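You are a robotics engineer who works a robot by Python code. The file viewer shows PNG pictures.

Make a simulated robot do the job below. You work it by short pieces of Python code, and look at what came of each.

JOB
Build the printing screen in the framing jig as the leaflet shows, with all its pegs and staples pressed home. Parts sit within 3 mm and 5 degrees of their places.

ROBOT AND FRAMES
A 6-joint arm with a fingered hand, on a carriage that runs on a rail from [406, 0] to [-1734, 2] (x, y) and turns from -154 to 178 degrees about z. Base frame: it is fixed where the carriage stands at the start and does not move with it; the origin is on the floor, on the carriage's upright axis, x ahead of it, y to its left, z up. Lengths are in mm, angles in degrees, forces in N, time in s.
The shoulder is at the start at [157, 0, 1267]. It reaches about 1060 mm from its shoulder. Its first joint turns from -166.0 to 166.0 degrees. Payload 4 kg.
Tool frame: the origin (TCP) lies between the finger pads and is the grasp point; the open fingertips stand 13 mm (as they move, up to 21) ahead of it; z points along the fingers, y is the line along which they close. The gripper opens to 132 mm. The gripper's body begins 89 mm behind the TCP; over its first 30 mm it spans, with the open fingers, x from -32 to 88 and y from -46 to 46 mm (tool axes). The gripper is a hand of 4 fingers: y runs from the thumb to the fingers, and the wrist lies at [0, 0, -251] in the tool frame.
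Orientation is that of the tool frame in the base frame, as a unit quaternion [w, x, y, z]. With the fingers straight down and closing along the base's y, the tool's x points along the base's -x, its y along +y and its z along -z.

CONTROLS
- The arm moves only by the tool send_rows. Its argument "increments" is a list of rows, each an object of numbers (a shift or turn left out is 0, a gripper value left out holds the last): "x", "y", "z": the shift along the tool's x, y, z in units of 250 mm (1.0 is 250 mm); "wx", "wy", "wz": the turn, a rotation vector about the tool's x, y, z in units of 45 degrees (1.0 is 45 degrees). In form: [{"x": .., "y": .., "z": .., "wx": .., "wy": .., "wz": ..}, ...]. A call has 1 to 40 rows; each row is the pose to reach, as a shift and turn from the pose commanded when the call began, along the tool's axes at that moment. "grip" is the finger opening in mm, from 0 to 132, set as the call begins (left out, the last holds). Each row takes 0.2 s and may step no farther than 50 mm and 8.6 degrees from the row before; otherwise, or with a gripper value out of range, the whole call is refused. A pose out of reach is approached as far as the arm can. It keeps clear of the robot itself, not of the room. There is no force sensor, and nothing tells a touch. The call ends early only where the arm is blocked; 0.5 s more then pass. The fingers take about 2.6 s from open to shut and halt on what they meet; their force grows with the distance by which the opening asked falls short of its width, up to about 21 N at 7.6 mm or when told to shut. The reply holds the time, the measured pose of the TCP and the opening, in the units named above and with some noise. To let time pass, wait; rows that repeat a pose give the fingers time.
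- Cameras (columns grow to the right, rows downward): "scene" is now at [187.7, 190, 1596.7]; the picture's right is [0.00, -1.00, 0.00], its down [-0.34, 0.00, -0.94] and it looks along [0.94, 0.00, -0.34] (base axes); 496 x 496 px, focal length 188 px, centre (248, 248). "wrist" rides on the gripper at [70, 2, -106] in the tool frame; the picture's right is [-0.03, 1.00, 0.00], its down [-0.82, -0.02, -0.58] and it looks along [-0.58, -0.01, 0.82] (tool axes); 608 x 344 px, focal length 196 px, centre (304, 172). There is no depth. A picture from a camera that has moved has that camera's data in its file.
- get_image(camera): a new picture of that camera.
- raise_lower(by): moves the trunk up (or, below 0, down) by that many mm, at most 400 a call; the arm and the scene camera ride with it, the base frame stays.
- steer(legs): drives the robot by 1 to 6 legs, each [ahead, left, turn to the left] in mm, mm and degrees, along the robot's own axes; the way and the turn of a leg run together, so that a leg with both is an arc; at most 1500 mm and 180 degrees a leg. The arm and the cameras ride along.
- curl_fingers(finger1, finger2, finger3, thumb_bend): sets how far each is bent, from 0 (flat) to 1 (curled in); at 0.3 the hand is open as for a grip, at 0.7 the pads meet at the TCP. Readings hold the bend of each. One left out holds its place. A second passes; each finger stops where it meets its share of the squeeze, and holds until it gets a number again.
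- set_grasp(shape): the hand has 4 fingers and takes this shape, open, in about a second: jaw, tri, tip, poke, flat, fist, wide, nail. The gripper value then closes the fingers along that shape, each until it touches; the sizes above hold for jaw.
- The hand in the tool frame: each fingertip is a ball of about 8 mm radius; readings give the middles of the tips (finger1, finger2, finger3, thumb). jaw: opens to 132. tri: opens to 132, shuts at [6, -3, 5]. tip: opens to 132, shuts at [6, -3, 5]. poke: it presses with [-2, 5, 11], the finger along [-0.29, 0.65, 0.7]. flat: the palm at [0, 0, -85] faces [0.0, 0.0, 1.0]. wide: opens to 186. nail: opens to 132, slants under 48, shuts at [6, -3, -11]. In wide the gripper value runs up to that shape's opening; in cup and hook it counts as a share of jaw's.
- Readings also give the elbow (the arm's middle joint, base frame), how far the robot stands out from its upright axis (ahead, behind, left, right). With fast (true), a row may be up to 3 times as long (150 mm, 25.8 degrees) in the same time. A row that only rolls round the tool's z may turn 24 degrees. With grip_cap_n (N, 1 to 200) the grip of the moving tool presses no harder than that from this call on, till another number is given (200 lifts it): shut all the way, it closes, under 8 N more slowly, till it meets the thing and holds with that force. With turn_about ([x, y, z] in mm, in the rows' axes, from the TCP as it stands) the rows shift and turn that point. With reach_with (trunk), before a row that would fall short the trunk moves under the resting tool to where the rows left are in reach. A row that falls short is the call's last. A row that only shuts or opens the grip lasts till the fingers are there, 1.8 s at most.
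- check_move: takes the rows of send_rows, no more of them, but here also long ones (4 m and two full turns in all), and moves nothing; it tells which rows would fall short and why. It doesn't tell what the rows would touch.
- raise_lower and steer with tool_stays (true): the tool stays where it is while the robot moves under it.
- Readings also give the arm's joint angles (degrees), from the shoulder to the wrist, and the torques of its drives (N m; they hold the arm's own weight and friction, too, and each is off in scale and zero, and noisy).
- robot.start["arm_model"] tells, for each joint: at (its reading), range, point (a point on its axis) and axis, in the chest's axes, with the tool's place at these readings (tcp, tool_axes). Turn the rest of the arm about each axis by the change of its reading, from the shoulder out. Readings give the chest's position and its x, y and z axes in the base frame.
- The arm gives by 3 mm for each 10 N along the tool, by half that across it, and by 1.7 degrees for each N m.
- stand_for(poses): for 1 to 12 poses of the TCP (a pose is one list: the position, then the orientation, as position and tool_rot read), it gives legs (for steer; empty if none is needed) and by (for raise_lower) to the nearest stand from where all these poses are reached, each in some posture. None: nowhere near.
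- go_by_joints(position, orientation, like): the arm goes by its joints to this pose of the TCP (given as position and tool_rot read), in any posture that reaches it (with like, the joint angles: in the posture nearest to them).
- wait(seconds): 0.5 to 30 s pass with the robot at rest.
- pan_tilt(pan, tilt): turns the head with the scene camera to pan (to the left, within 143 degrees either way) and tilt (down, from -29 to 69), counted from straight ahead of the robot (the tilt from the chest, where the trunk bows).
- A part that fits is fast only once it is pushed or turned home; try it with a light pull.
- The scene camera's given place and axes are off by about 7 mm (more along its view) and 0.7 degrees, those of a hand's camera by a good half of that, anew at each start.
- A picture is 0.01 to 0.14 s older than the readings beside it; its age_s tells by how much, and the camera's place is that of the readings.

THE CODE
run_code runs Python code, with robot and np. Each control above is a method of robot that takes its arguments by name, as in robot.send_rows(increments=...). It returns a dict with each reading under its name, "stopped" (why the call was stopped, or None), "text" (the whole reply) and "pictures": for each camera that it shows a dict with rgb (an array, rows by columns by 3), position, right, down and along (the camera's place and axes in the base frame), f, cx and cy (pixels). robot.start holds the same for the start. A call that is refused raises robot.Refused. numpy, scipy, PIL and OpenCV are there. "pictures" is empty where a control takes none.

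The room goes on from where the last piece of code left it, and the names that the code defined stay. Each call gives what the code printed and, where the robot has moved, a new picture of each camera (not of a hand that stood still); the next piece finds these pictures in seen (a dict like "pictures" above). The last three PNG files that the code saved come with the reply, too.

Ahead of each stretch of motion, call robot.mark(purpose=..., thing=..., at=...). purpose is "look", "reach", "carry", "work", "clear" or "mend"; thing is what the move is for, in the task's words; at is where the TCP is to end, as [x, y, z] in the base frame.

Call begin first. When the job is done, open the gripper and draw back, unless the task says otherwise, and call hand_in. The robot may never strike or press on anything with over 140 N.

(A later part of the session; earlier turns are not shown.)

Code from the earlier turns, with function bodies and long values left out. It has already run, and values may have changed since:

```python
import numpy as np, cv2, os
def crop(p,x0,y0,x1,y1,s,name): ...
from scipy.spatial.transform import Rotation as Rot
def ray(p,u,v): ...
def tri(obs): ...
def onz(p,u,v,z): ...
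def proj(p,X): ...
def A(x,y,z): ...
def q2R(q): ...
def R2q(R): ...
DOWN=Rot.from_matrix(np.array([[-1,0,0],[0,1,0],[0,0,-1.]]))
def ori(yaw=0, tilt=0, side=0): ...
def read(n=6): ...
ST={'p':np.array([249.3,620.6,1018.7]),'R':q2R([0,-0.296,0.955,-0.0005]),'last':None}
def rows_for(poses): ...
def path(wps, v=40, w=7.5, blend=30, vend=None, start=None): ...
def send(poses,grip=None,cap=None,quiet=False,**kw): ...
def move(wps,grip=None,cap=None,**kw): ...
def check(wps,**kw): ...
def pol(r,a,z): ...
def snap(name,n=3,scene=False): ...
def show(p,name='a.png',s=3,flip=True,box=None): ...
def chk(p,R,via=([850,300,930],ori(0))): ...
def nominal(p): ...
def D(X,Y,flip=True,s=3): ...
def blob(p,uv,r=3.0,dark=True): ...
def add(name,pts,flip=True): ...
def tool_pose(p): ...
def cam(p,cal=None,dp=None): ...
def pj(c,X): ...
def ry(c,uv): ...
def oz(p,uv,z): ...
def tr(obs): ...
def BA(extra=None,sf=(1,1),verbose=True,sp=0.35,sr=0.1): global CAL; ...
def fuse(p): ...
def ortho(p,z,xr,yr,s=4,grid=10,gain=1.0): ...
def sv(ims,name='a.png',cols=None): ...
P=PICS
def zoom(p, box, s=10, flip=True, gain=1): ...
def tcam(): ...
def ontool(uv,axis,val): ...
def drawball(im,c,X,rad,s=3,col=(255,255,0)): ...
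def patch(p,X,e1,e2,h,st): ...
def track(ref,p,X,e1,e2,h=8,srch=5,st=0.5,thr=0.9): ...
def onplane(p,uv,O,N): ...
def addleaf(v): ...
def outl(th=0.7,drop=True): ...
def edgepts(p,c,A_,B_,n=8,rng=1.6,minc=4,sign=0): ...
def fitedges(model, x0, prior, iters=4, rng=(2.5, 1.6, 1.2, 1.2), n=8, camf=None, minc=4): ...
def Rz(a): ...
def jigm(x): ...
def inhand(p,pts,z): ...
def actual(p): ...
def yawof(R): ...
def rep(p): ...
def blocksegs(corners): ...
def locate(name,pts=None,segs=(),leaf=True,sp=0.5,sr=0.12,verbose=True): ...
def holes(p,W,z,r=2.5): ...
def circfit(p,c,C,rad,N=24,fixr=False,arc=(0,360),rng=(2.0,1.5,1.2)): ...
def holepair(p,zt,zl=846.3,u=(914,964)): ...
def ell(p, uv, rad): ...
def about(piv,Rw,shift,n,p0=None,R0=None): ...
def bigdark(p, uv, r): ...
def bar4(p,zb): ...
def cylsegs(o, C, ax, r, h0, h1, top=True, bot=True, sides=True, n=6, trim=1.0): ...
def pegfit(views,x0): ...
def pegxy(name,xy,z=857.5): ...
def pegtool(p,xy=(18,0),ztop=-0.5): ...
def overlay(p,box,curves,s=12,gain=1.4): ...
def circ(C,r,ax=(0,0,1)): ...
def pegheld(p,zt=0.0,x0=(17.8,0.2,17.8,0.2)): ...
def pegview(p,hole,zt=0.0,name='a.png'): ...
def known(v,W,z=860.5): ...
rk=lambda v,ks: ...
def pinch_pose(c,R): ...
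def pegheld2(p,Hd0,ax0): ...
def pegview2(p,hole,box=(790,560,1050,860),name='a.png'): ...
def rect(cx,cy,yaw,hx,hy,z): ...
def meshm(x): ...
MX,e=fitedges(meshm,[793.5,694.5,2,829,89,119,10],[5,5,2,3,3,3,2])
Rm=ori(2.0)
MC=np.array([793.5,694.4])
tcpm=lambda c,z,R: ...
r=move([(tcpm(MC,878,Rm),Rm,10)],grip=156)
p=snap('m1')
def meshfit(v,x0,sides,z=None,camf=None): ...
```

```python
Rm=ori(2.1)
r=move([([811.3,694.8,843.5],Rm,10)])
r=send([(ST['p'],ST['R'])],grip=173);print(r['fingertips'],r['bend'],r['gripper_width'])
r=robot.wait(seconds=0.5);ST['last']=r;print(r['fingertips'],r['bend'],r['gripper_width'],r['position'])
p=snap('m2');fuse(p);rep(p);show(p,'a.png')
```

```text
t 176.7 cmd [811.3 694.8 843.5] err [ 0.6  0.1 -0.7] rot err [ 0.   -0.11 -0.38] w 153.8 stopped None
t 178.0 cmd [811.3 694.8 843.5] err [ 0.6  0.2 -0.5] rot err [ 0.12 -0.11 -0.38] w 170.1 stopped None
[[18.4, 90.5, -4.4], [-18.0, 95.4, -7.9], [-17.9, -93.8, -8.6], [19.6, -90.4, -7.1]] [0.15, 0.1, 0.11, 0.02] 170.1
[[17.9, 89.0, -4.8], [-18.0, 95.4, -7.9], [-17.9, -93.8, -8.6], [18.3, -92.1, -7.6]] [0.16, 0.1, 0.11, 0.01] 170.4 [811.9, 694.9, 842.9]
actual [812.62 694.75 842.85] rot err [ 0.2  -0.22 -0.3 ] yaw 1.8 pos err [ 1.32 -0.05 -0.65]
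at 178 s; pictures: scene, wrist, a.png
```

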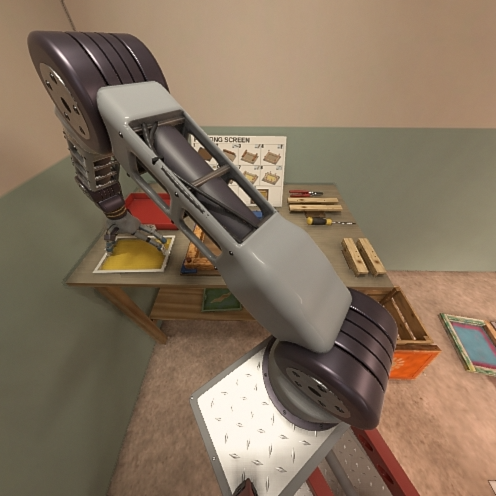

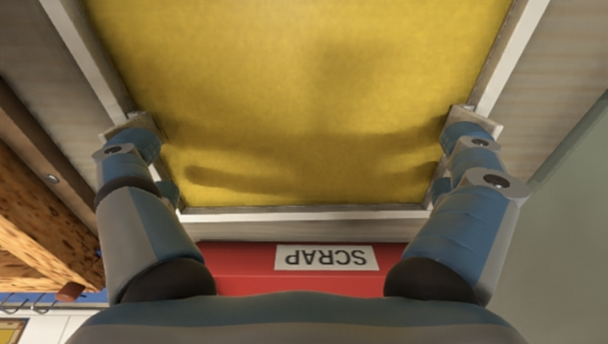

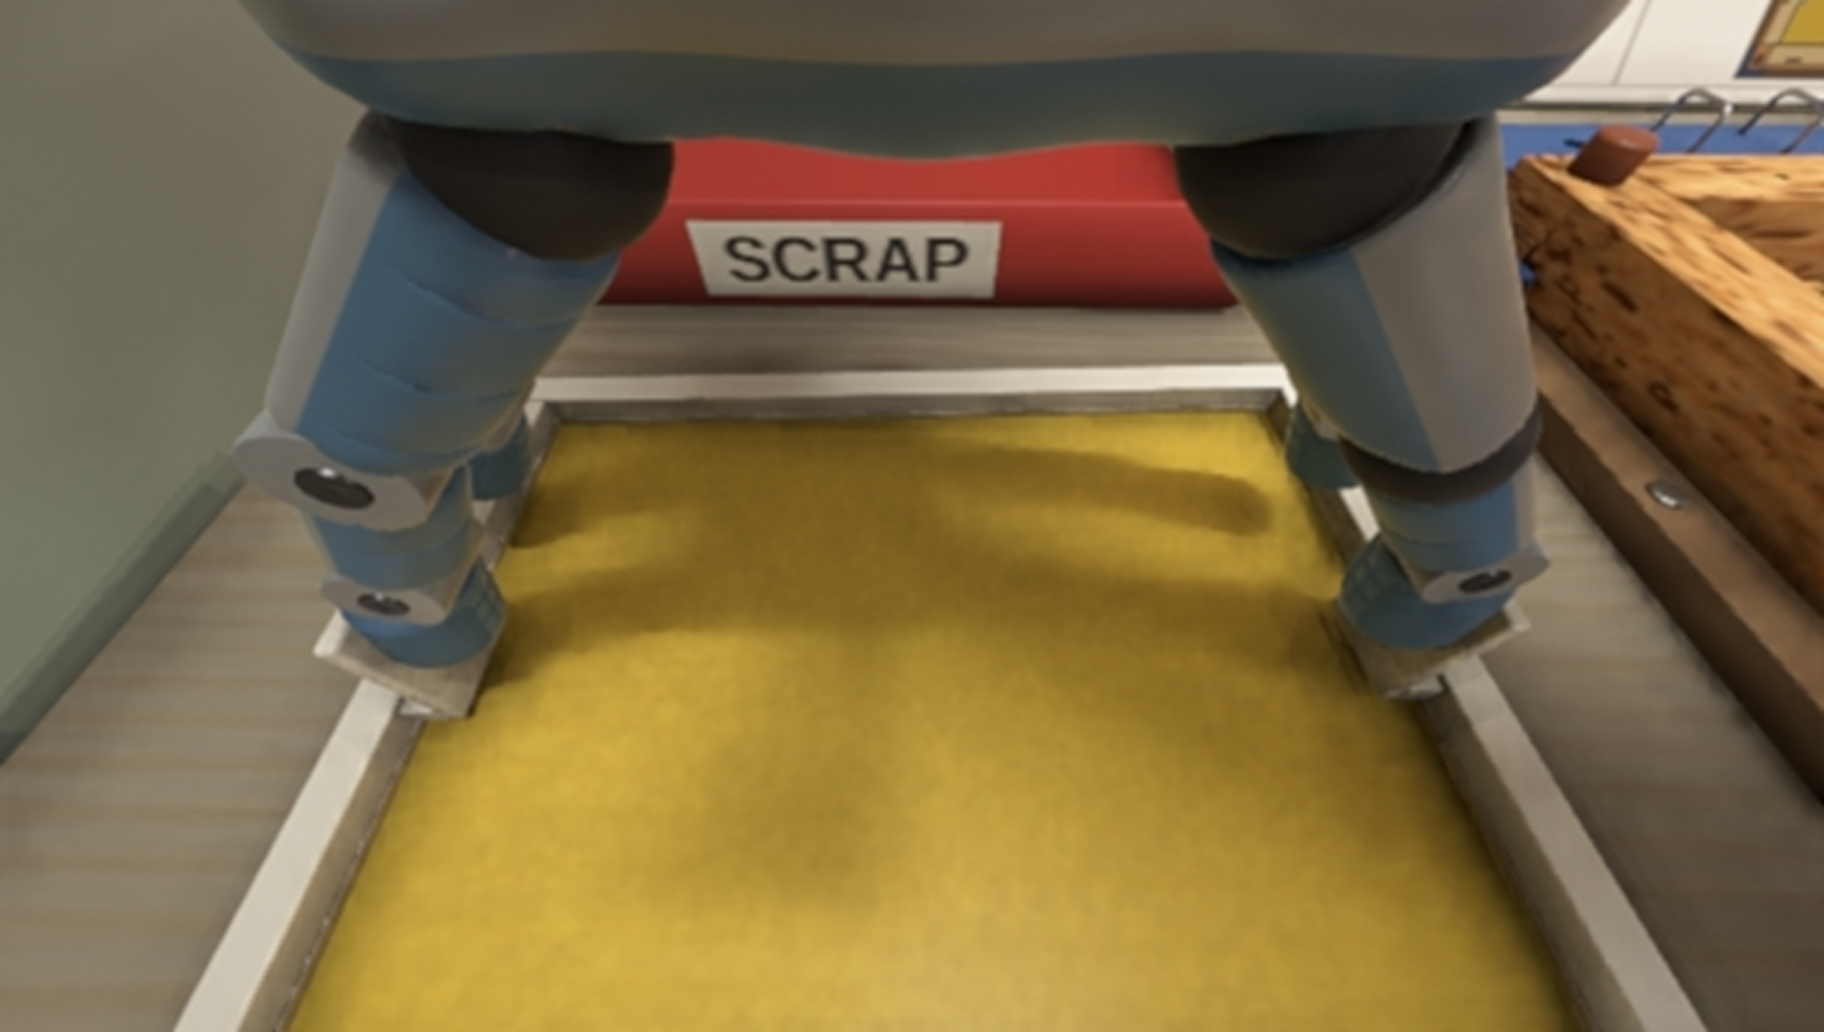

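```python
robot.mark(purpose="carry",thing="mesh",at=[854,345,859])
sides=[('F',-85,85),('L',-55,-20),('R',-55,-20)]
def meshtool(p,x0):
    # mesh pose in the tool frame: x,y,yaw,z,pitch,roll ; frame turned so that axes read like the base at yaw 0
    P['_']=p
    def m(x):
        Rr=Rot.from_euler('zyx',[x[2],x[4],x[5]],degrees=True)
        T=lambda a,b:DOWN.inv().apply(Rr.apply([a,b,-19])+[x[0],x[1],x[3]]);out=[]
        for s,a,b in sides:
            for d in (0,10.14):
                if s in 'NF': sg=1 if s=='F' else -1;out.append(('_',T(sg*(89.3-d),a),T(sg*(89.3-d),b)))
                else: sg=1 if s=='L' else -1;out.append(('_',T(a,sg*(119.26-d)),T(b,sg*(119.26-d))))
        return out
    x,e=fitedges(m,x0,[0.7,5,2,3,4,3],camf=lambda v:tcam(),rng=(4,2.5,1.5,1.2));return x,[b for a,b in e]
MT,e=meshtool(p,[-18.7,-1,0,6,0,0]);print(MT.round(2),e)
r=move([(ST['p']+[0,0,12],None,4)]);print(r['fingertips'],r['bend'],r['joint torques'])
p=snap('m3');fuse(p);rep(p);show(p,'a.png',s=2)
x,e=meshtool(p,MT);print(x.round(2),e)
```

```text
[-18.52  -1.65   0.46   6.4    0.23  -0.09] [-0.05, 0.05, -0.15, 0.11, 0.29, -0.3]
t 180.1 cmd [811.3 694.8 855.5] err [-1.1 -0.9 -0.3] rot err [ 0.12 -0.11 -0.38] w 160.6 stopped None
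[[18.4, 90.2, -2.1], [-18.4, 86.4, -3.3], [-17.6, -85.2, -2.1], [18.1, -86.1, -5.6]] [0.13, 0.18, 0.2, 0.05] [-1.3, -39.94, 0.35, -10.69, -0.22, 0.25, 0.09]
actual [811.16 694.2  855.23] rot err [ 0.16 -0.16 -0.32] yaw 1.78 pos err [-0.14 -0.6  -0.27]
[-2.012e+01 -6.400e-01  9.000e-02  5.110e+00  2.200e-01  1.000e-02] [-0.41, 0.09, None, 0.0, None, -0.0]
at 181 s; pictures: scene, wrist, a.png
```

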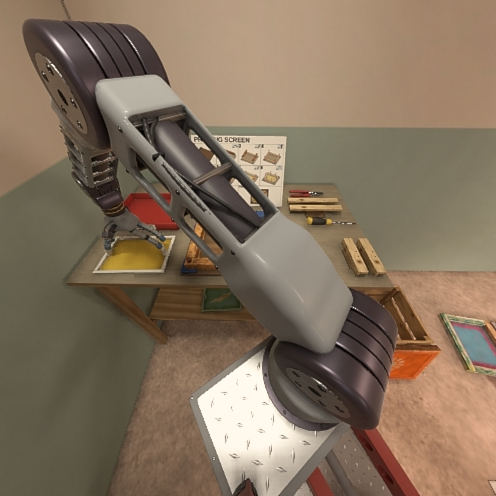

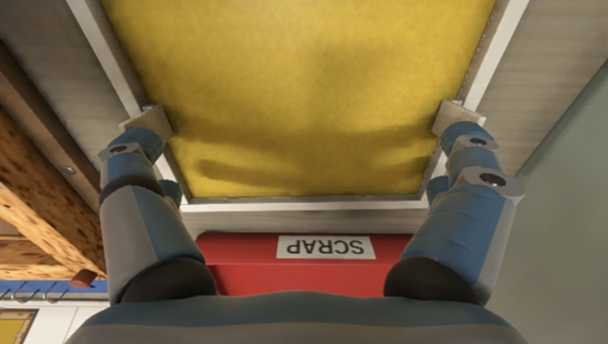

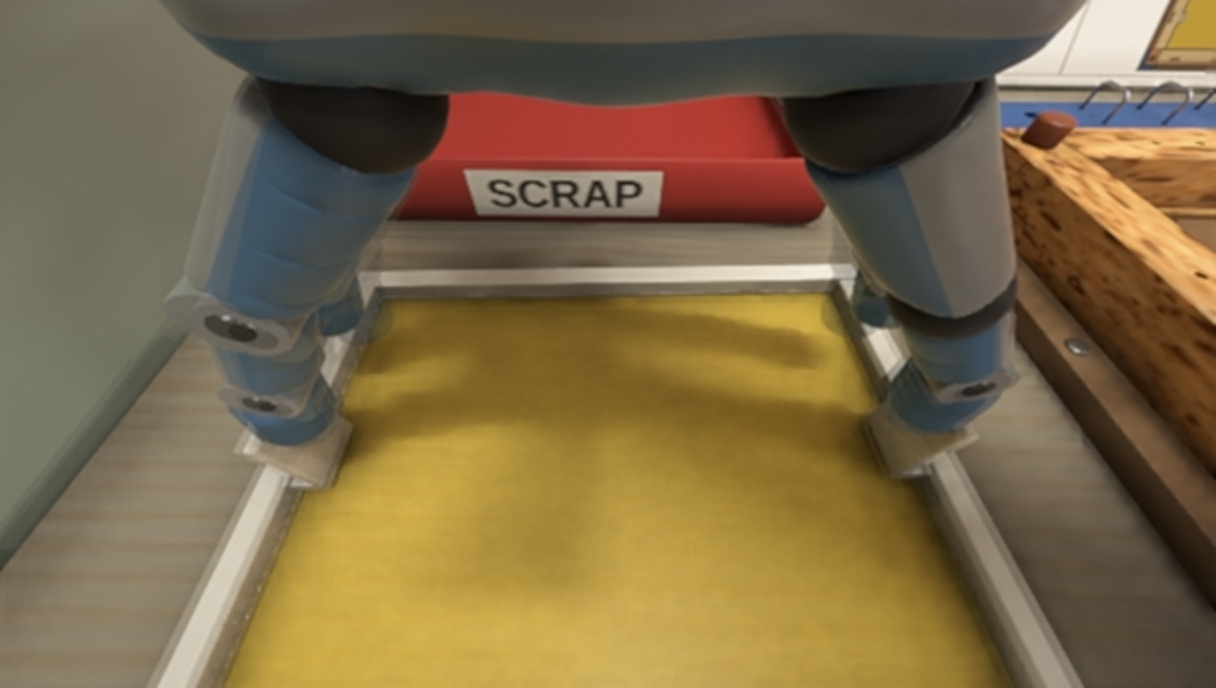

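```python
r=robot.wait(seconds=0.5);ST['last']=r;print(r['text'])
a=robot.get_image(camera='wrist')['pictures']['wrist'];b=robot.get_image(camera='wrist')['pictures']['wrist']
print(np.abs(a['rgb'].astype(float)-b['rgb']).mean())
p=snap('m4',1);fuse(p);show(p,'a.png')
print(meshfit('m4',[793.7,693,2,829.6],sides))
```

```text
clock: 181.1
position: [810.2, 693.8, 854.9]
tool_rot: [0.001, -0.015, 1.0, 0.001]
gripper_width: 172.4
shape: wide
bend: [0.15, 0.1, 0.1, 0.0]
fingertips: [[18.1, 89.7, -4.3], [-18.2, 95.2, -8.3], [-18.1, -94.5, -8.2], [18.8, -91.7, -7.2]]
joint angles: [-18.8, 50.3, 0.0, 80.1, -0.2, 49.3, -38.4]
joint torques: [-1.83, -39.68, 0.57, -11.74, -0.27, 0.23, 0.13]
elbow: [624.1, 440.8, 1319.3]
trunk travel left (down, up): [-394.0, 234.0]
robot x, y, heading: [179.0, -0.2, 34.1]
stands out: [994.0, 1839.0, 1321.0, 367.0]
chest position: [413.0, 161.9, 1079.8]
chest axes: [[0.8246, 0.5657, 0.0], [-0.5657, 0.8246, 0.0], [0.0, 0.0, 1.0]]
head pan, tilt: [-33.9, 48.0]
16.846022669318646
(array([792.05, 692.55,   1.79, 830.4 ]), [-0.05, 0.0, -0.11, 0.14, 0.22, -0.33])
at 181 s; pictures: scene, wrist, a.png
```

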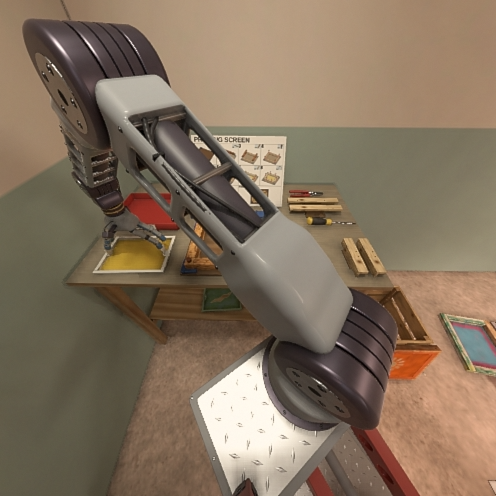

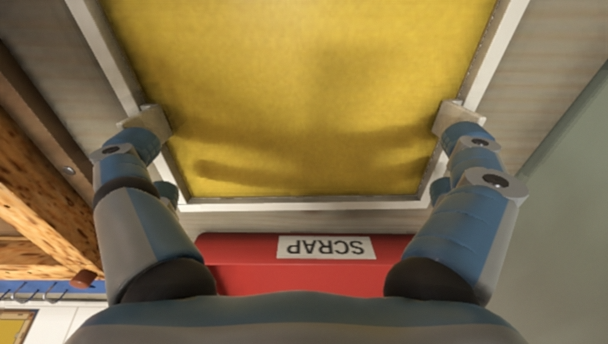

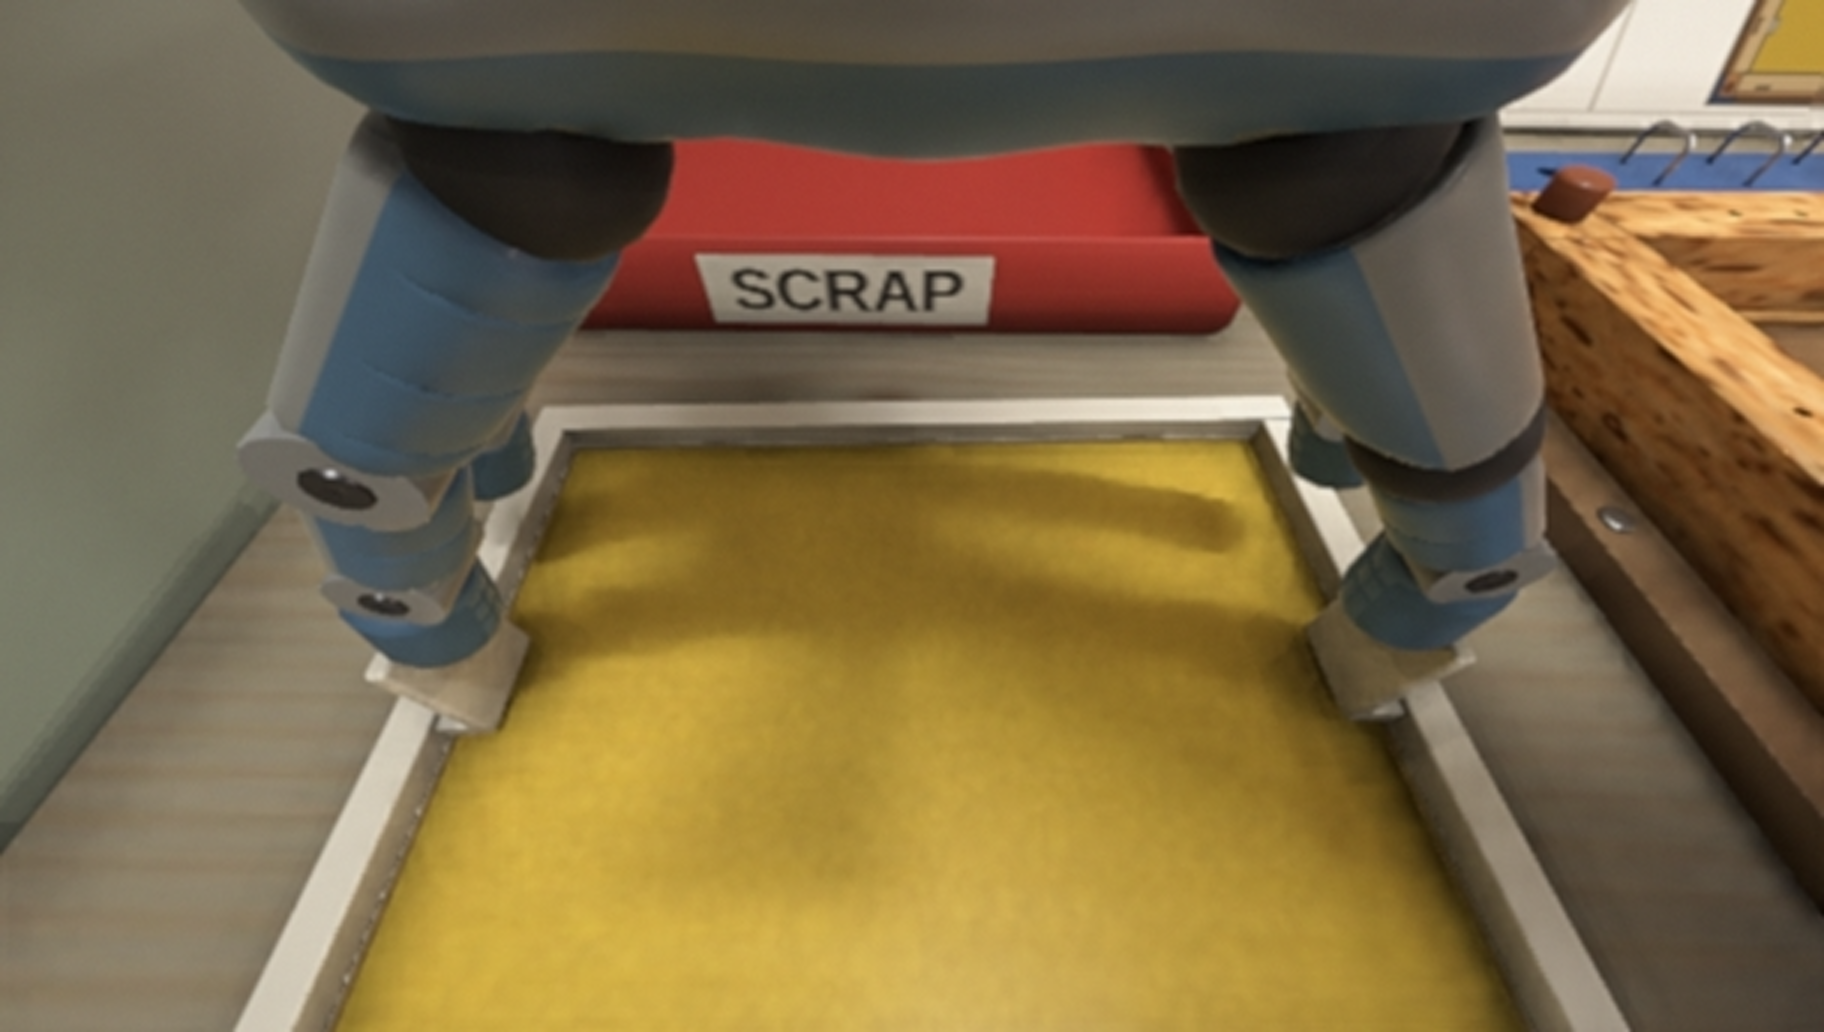

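```python
robot.mark(purpose="mend",thing="mesh",at=[811,694,843])
r=move([([811.3,694.2,856],None,2),([811.3,694.0,843.5],None,5)],grip=158);print(r['fingertips'],r['bend'])
r=robot.curl_fingers(finger1=0.08,thumb_bend=0.0);print(r['fingertips'],r['bend'],r['stopped'])
for i in range(2):
    r=robot.wait(seconds=1.0);print(r['fingertips'],r['bend'],r['position'])
ST['last']=r
p=snap('m5',1);fuse(p);MT,e=meshtool(p,[-18.7,-1,0,6,0,0]);print(MT.round(2),e)
```

```text
t 182.4 cmd [811.3 694.  843.5] err [-0.4  0.5 -1.3] rot err [ 0.   -0.11 -0.38] w 156.6 stopped None
[[18.5, 87.0, -2.7], [-17.9, 86.7, -2.7], [-18.1, -86.2, -3.6], [18.4, -87.1, -2.7]] [0.18, 0.18, 0.18, 0.14]
[[17.9, 84.3, 0.6], [-17.9, 86.7, -2.7], [-18.1, -86.2, -3.6], [18.2, -96.1, -7.8]] [0.2, 0.18, 0.18, 0.01] None
[[17.9, 84.3, 0.6], [-17.9, 86.7, -2.7], [-18.1, -86.2, -3.6], [19.9, -96.0, -8.3]] [0.2, 0.18, 0.18, 0.12] [811.0, 694.0, 842.1]
[[17.9, 84.3, 0.6], [-17.9, 86.7, -2.7], [-18.1, -86.2, -3.6], [19.9, -96.0, -8.3]] [0.2, 0.18, 0.18, 0.12] [811.0, 694.0, 842.1]
[-19.14   3.53   0.36   6.58   0.25  -0.55] [-0.08, 0.04, None, -0.01, 0.2, -0.44]
at 186 s; pictures: scene, wrist
```

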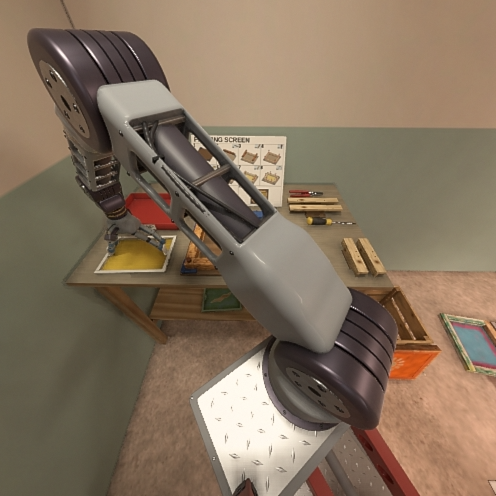

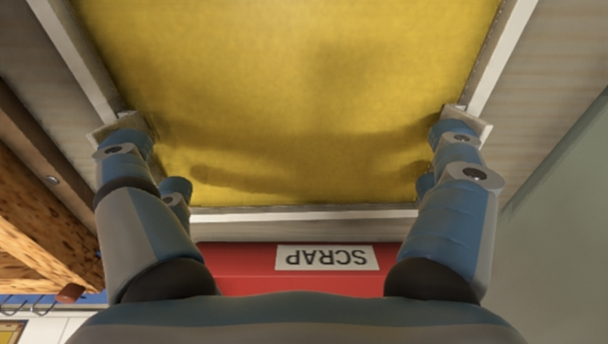

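```python
MT,e=meshtool(p,[-18.7,-6,0.3,6.5,0,0]);print(MT.round(2),e)
robot.mark(purpose="carry",thing="mesh",at=[854,350,859])
r=move([(ST['p']+[0,0,10],None,4)]);print(r['fingertips'],r['bend'],r['joint torques'])
p=snap('m6',1);fuse(p);rep(p);show(p,'a.png',s=2)
x,e=meshtool(p,MT);print(x.round(2),e)
```

```text
[-18.83  -6.11   0.22   6.52   0.29  -0.72] [-0.04, 0.11, -0.16, 0.17, 0.39, -0.34]
t 186.7 cmd [811.3 694.  853.5] err [-1.3  0.3 -0.5] rot err [ 0.   -0.23 -0.27] w 165.1 stopped None
[[17.7, 84.1, -0.1], [-17.9, 86.7, -2.7], [-18.1, -86.2, -3.6], [19.9, -96.0, -8.3]] [0.21, 0.18, 0.18, 0.14] [-1.32, -39.58, 0.42, -10.85, -0.18, 0.09, 0.13]
actual [810.65 694.31 853.22] rot err [ 0.1  -0.22 -0.26] yaw 1.84 pos err [-0.65  0.31 -0.28]
[-18.8   -6.53   0.22   6.51   0.44  -0.88] [-0.05, 0.05, -0.14, 0.2, 0.39, -0.41]
at 187 s; pictures: scene, wrist, a.png
```

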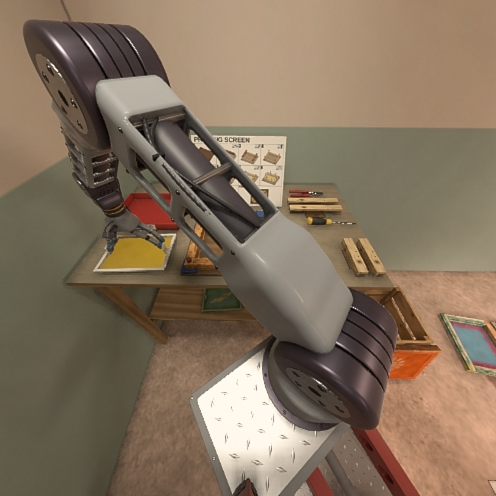

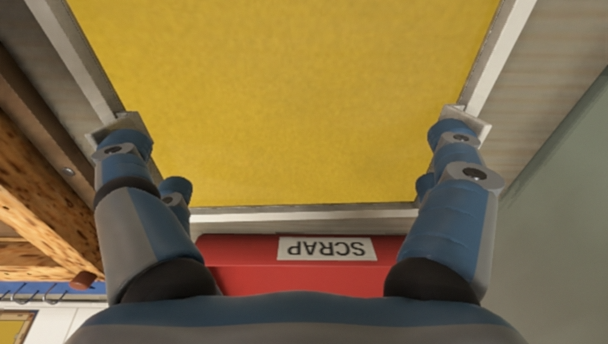

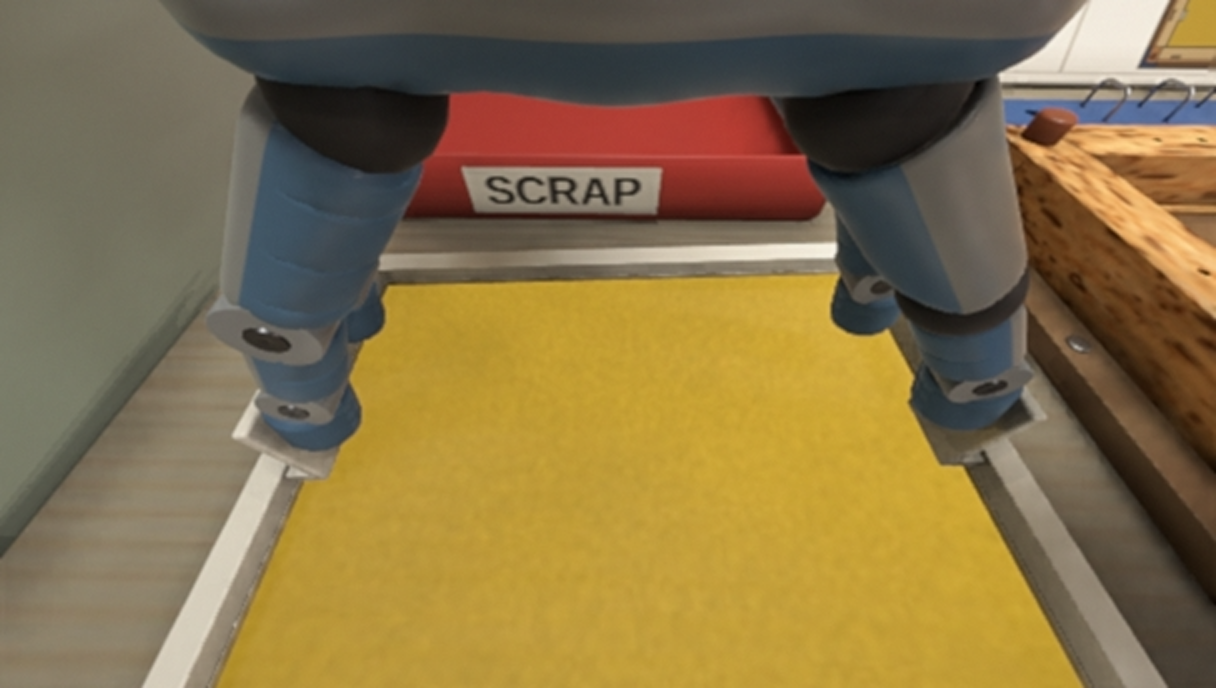

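```python
import inspect
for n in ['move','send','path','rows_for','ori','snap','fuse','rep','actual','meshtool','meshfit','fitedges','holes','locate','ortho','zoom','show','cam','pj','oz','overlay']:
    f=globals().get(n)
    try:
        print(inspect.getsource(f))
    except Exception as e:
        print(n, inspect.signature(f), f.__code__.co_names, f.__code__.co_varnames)
print(ST)
print(sides, MT)
p=snap('m_hold',3,scene=True); rep(p); show(p,'a',3)
```

```text
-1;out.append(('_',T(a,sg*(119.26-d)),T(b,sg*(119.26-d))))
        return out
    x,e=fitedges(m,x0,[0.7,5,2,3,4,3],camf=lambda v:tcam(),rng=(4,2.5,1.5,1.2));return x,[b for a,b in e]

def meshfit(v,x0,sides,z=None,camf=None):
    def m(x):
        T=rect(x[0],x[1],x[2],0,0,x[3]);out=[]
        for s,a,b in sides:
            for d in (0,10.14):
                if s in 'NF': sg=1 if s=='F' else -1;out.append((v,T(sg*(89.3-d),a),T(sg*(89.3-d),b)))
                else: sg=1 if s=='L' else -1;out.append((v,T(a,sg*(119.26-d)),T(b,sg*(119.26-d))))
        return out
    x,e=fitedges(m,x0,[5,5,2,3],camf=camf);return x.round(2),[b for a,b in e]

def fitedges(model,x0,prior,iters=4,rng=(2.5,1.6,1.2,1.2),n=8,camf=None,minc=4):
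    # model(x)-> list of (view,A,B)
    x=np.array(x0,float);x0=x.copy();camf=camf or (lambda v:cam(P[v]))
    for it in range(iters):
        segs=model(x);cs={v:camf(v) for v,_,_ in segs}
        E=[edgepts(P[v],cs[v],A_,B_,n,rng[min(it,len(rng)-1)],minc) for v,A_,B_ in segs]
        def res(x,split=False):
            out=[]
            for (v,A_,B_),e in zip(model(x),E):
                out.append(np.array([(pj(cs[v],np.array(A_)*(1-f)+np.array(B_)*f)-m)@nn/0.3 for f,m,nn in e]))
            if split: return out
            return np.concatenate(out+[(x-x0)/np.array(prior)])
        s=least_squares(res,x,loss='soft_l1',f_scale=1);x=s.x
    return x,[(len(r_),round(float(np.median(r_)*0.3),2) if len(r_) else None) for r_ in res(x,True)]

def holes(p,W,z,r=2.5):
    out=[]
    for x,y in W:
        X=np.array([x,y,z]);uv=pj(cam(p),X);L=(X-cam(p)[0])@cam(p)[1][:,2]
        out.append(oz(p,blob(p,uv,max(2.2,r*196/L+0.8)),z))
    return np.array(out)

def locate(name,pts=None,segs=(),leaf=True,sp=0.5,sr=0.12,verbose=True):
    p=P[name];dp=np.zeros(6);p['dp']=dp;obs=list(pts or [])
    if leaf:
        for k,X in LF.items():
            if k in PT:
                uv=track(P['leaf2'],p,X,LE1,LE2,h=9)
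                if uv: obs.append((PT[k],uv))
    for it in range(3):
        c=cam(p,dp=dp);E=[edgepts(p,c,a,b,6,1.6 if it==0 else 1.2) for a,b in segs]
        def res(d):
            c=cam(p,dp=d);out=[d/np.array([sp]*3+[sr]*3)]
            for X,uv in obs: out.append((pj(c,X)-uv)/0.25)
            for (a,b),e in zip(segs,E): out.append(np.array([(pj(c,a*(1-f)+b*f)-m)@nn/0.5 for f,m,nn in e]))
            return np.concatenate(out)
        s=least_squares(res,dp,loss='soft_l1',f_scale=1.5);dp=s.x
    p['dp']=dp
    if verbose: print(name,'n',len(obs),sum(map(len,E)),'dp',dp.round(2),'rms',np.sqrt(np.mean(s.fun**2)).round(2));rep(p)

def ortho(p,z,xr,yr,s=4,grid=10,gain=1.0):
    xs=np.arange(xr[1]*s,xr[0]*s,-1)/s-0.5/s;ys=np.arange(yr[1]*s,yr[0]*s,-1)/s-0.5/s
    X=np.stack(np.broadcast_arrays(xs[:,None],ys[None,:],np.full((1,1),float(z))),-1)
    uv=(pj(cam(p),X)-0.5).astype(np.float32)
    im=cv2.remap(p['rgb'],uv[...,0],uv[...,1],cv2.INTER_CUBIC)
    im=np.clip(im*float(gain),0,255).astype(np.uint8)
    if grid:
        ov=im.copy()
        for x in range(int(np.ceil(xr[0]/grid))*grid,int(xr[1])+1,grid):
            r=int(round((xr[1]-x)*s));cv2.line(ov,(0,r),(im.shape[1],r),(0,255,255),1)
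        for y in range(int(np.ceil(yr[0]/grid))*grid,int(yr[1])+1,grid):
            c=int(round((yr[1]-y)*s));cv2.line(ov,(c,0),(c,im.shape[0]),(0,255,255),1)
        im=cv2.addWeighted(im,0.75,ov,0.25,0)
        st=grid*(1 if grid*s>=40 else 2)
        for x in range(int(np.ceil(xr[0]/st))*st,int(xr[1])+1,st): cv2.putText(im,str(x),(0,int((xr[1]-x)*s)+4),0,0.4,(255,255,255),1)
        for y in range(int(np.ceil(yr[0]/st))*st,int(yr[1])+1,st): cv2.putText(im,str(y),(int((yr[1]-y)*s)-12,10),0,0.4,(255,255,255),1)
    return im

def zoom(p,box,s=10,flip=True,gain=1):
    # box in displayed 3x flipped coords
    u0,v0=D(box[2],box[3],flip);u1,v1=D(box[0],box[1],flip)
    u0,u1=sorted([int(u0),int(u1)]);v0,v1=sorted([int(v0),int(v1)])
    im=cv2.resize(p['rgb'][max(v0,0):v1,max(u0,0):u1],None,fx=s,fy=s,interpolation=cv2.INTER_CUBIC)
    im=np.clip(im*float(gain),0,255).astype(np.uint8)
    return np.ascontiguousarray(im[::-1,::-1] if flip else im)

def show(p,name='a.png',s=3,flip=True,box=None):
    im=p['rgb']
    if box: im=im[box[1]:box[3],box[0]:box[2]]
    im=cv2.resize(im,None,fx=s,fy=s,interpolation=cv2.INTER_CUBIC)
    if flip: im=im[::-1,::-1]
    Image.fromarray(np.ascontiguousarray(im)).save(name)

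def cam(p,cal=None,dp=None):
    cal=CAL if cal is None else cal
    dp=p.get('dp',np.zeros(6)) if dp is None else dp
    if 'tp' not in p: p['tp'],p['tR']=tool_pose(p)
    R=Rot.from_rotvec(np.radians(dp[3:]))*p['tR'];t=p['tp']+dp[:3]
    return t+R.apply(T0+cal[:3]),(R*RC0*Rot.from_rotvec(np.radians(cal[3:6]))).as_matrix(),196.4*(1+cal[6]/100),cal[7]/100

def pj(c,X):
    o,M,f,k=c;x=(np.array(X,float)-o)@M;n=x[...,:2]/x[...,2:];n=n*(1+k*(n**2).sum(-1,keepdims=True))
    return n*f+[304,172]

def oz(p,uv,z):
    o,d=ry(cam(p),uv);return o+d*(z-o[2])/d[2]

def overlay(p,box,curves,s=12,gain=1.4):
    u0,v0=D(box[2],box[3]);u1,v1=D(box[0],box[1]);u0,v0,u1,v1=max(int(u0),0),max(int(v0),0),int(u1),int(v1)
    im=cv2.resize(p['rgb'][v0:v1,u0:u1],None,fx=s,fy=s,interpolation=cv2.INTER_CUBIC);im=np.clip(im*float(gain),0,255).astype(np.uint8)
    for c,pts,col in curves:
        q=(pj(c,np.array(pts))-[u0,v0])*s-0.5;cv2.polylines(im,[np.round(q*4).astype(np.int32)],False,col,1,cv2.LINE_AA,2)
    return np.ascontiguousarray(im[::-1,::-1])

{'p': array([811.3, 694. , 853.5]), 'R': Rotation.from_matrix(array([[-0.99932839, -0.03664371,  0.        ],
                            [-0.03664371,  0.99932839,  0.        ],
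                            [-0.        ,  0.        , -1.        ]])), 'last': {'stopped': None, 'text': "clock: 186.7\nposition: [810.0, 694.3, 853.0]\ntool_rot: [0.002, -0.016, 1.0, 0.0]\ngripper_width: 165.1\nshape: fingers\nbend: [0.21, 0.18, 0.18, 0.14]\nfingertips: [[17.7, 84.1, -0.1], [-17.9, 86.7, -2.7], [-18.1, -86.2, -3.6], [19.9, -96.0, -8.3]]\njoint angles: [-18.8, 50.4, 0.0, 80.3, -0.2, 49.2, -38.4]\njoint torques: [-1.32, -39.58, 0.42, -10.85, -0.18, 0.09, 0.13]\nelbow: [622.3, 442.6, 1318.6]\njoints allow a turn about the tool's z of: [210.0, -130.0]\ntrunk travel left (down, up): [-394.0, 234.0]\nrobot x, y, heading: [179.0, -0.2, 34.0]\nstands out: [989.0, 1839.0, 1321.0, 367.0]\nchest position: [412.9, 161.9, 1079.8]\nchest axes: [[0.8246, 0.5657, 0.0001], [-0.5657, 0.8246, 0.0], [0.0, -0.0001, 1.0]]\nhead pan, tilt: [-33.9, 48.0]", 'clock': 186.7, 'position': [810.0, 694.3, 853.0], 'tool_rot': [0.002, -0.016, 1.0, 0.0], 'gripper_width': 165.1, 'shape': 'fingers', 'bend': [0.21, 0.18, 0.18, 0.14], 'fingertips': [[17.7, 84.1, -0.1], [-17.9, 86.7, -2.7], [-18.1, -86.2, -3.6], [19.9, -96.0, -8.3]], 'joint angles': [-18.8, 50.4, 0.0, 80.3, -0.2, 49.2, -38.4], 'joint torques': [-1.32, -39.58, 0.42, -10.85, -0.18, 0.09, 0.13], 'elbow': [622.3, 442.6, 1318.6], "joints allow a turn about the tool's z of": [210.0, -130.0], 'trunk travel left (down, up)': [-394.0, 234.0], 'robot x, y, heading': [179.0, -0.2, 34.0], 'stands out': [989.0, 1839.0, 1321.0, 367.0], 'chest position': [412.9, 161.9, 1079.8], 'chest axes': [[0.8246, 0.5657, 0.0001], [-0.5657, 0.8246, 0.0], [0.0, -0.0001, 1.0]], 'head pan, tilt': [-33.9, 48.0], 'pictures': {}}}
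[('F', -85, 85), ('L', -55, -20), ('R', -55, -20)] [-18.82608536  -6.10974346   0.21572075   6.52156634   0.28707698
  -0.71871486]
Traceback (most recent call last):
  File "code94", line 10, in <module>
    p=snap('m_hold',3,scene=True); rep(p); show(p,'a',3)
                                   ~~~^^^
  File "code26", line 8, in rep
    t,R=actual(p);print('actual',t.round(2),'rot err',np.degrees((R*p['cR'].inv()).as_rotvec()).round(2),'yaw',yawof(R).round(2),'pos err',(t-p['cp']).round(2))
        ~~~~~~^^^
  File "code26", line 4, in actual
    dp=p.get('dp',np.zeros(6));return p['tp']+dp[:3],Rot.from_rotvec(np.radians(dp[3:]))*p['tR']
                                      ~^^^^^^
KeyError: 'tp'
at 187 s; pictures: none, as the robot has not moved
```

```python
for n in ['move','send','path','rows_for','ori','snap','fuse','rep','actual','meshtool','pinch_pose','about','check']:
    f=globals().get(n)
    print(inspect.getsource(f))
p=P['m_hold']; fuse(p); rep(p); show(p,'a.png',3)
```

```text
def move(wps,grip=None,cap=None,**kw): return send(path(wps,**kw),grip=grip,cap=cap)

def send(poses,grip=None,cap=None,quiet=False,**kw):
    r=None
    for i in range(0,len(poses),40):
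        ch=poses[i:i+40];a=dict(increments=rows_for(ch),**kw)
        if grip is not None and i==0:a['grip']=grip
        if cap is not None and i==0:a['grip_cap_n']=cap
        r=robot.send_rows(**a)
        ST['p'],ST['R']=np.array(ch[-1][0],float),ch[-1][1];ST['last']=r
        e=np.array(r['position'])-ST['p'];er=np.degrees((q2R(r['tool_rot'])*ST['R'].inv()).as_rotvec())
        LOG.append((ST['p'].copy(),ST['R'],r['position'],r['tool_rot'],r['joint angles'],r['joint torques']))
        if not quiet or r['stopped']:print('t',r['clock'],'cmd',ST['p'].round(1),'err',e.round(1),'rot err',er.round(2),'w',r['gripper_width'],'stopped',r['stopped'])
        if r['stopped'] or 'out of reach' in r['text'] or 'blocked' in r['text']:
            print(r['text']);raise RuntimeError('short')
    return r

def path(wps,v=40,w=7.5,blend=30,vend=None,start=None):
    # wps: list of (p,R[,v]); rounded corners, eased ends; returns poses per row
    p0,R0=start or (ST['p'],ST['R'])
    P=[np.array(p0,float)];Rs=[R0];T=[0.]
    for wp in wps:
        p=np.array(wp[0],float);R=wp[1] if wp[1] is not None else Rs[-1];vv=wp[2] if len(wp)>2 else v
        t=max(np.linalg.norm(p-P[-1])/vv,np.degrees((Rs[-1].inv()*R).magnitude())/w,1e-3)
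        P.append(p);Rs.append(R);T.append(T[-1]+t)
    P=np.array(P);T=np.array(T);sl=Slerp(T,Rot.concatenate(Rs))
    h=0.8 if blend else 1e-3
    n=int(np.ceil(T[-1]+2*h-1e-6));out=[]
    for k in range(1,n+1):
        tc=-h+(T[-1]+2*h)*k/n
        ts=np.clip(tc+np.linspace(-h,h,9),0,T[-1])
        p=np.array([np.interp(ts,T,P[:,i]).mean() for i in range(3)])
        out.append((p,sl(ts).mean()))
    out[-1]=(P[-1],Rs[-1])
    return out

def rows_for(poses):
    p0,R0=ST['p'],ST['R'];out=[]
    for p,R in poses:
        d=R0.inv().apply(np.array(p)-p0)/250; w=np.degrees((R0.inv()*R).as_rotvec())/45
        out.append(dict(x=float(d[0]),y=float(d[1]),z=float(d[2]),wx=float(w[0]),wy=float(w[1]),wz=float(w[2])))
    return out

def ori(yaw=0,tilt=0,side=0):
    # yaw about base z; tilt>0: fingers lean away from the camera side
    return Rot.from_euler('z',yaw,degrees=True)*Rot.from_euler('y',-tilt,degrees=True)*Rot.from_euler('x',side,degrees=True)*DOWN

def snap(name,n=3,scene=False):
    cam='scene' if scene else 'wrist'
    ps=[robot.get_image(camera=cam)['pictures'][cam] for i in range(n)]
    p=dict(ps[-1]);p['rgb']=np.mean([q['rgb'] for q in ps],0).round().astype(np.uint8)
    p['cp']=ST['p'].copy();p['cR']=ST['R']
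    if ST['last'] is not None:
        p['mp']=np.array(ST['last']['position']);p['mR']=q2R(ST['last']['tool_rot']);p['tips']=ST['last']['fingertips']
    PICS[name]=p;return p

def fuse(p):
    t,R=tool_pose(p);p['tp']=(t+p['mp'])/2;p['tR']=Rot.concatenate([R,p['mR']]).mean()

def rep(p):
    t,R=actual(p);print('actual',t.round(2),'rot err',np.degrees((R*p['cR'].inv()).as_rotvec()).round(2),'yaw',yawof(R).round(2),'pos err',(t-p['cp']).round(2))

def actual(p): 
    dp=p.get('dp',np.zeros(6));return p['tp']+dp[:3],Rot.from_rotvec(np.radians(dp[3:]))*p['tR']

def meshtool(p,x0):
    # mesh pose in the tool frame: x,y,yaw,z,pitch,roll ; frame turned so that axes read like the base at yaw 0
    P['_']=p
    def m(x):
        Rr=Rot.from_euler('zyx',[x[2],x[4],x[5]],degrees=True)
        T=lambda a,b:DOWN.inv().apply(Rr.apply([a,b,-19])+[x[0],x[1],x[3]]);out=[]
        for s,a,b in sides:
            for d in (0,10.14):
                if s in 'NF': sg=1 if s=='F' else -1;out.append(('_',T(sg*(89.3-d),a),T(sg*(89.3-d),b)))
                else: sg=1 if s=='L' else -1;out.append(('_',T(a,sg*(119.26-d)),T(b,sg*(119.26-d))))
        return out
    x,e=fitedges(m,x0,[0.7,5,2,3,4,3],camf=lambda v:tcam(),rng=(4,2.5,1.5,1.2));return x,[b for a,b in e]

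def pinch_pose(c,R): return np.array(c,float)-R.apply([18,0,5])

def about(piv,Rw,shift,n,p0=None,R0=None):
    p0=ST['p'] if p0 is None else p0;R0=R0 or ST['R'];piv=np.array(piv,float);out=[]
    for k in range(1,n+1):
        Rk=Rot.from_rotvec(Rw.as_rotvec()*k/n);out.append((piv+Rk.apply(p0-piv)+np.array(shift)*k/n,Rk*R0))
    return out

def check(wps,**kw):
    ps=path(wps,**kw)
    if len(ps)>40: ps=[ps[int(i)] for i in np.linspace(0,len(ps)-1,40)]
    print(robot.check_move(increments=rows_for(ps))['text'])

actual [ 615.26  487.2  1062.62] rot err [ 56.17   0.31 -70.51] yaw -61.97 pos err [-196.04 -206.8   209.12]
at 187 s; pictures: a.png
```

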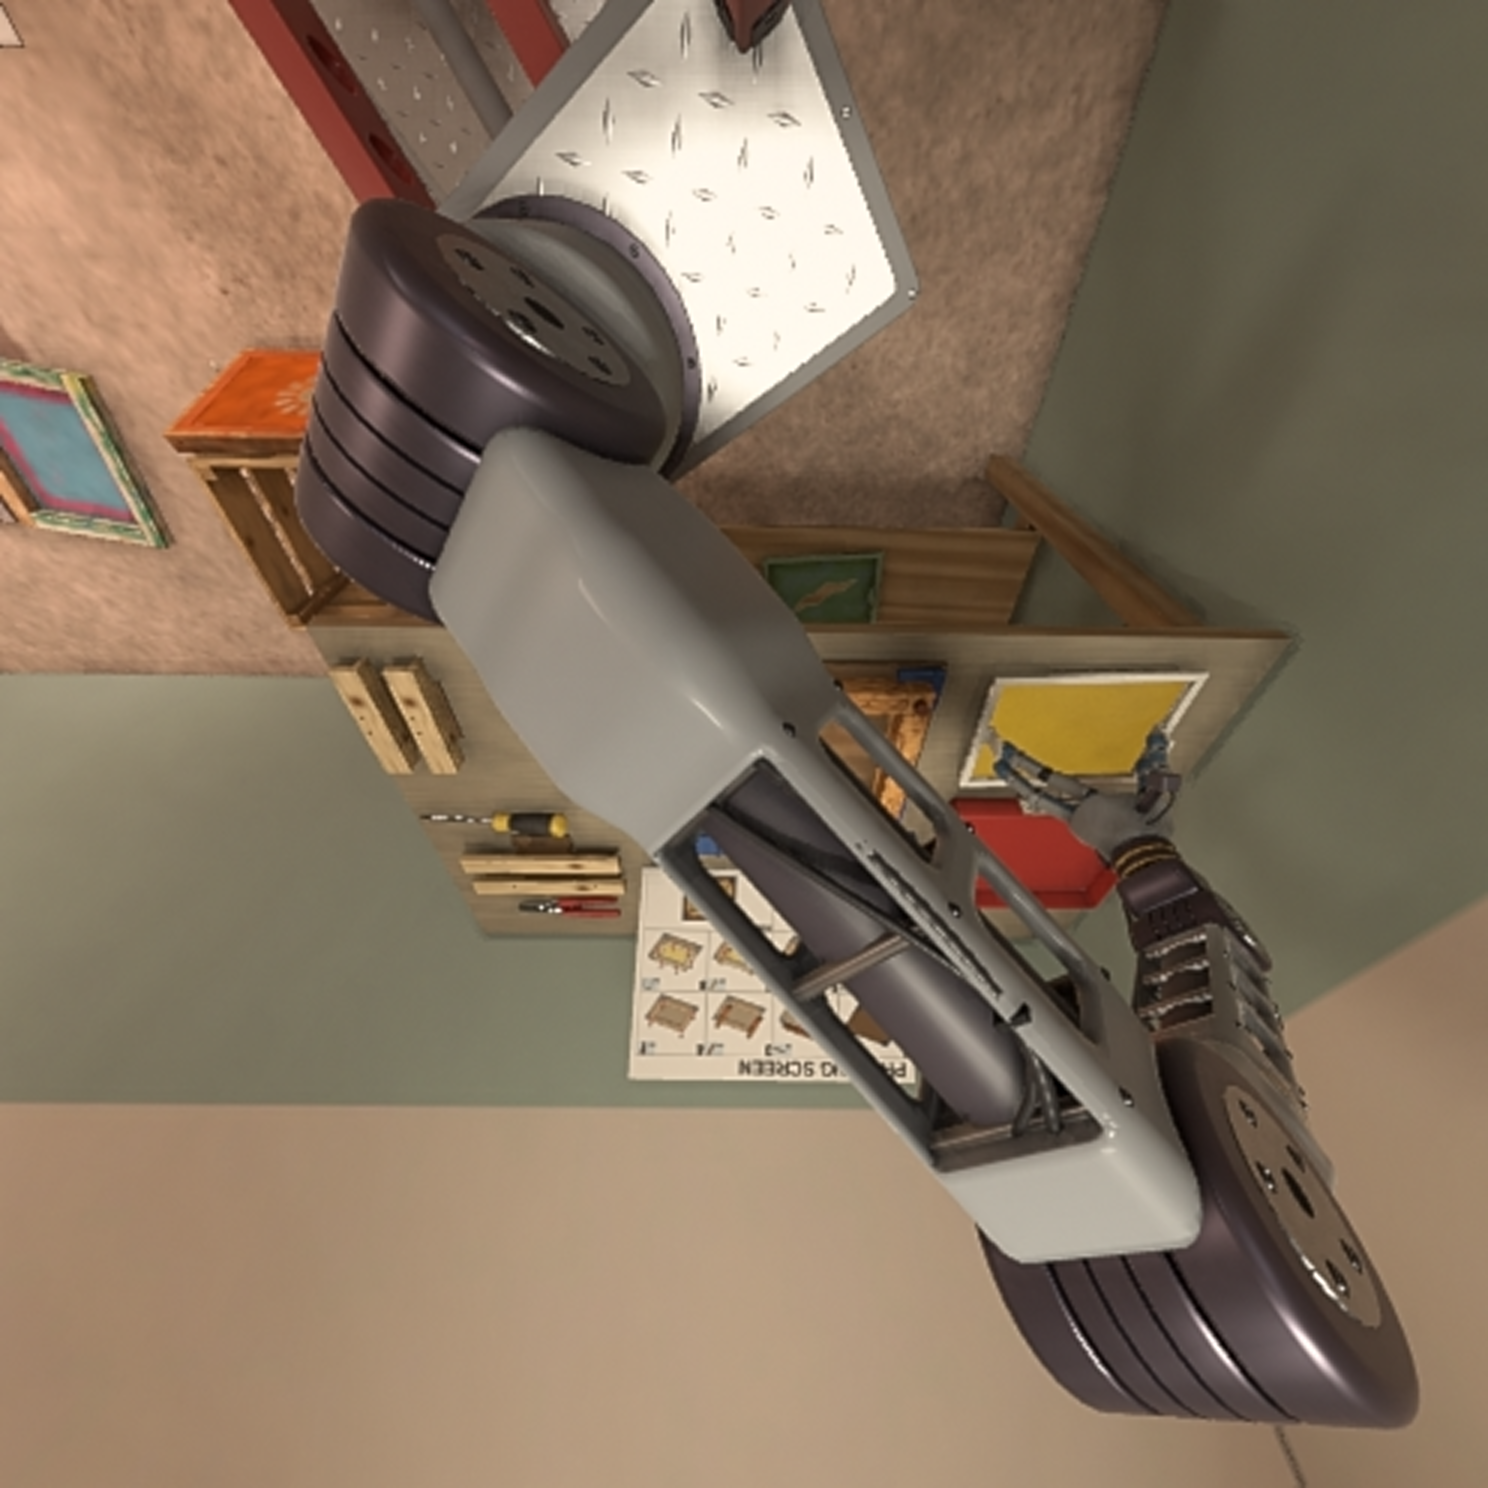

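```python
p=snap('m_hold',3); fuse(p); rep(p); show(p,'a.png',3)
print(meshtool(p,MT))
```

```text
actual [810.65 694.31 853.22] rot err [ 0.1  -0.22 -0.26] yaw 1.84 pos err [-0.65  0.31 -0.28]
(array([-18.81972876,  -6.49452165,   0.20093399,   6.50309882,
         0.43890087,  -0.90007462]), [-0.06, 0.08, -0.15, 0.2, 0.4, -0.41])
at 187 s; pictures: a.png
```

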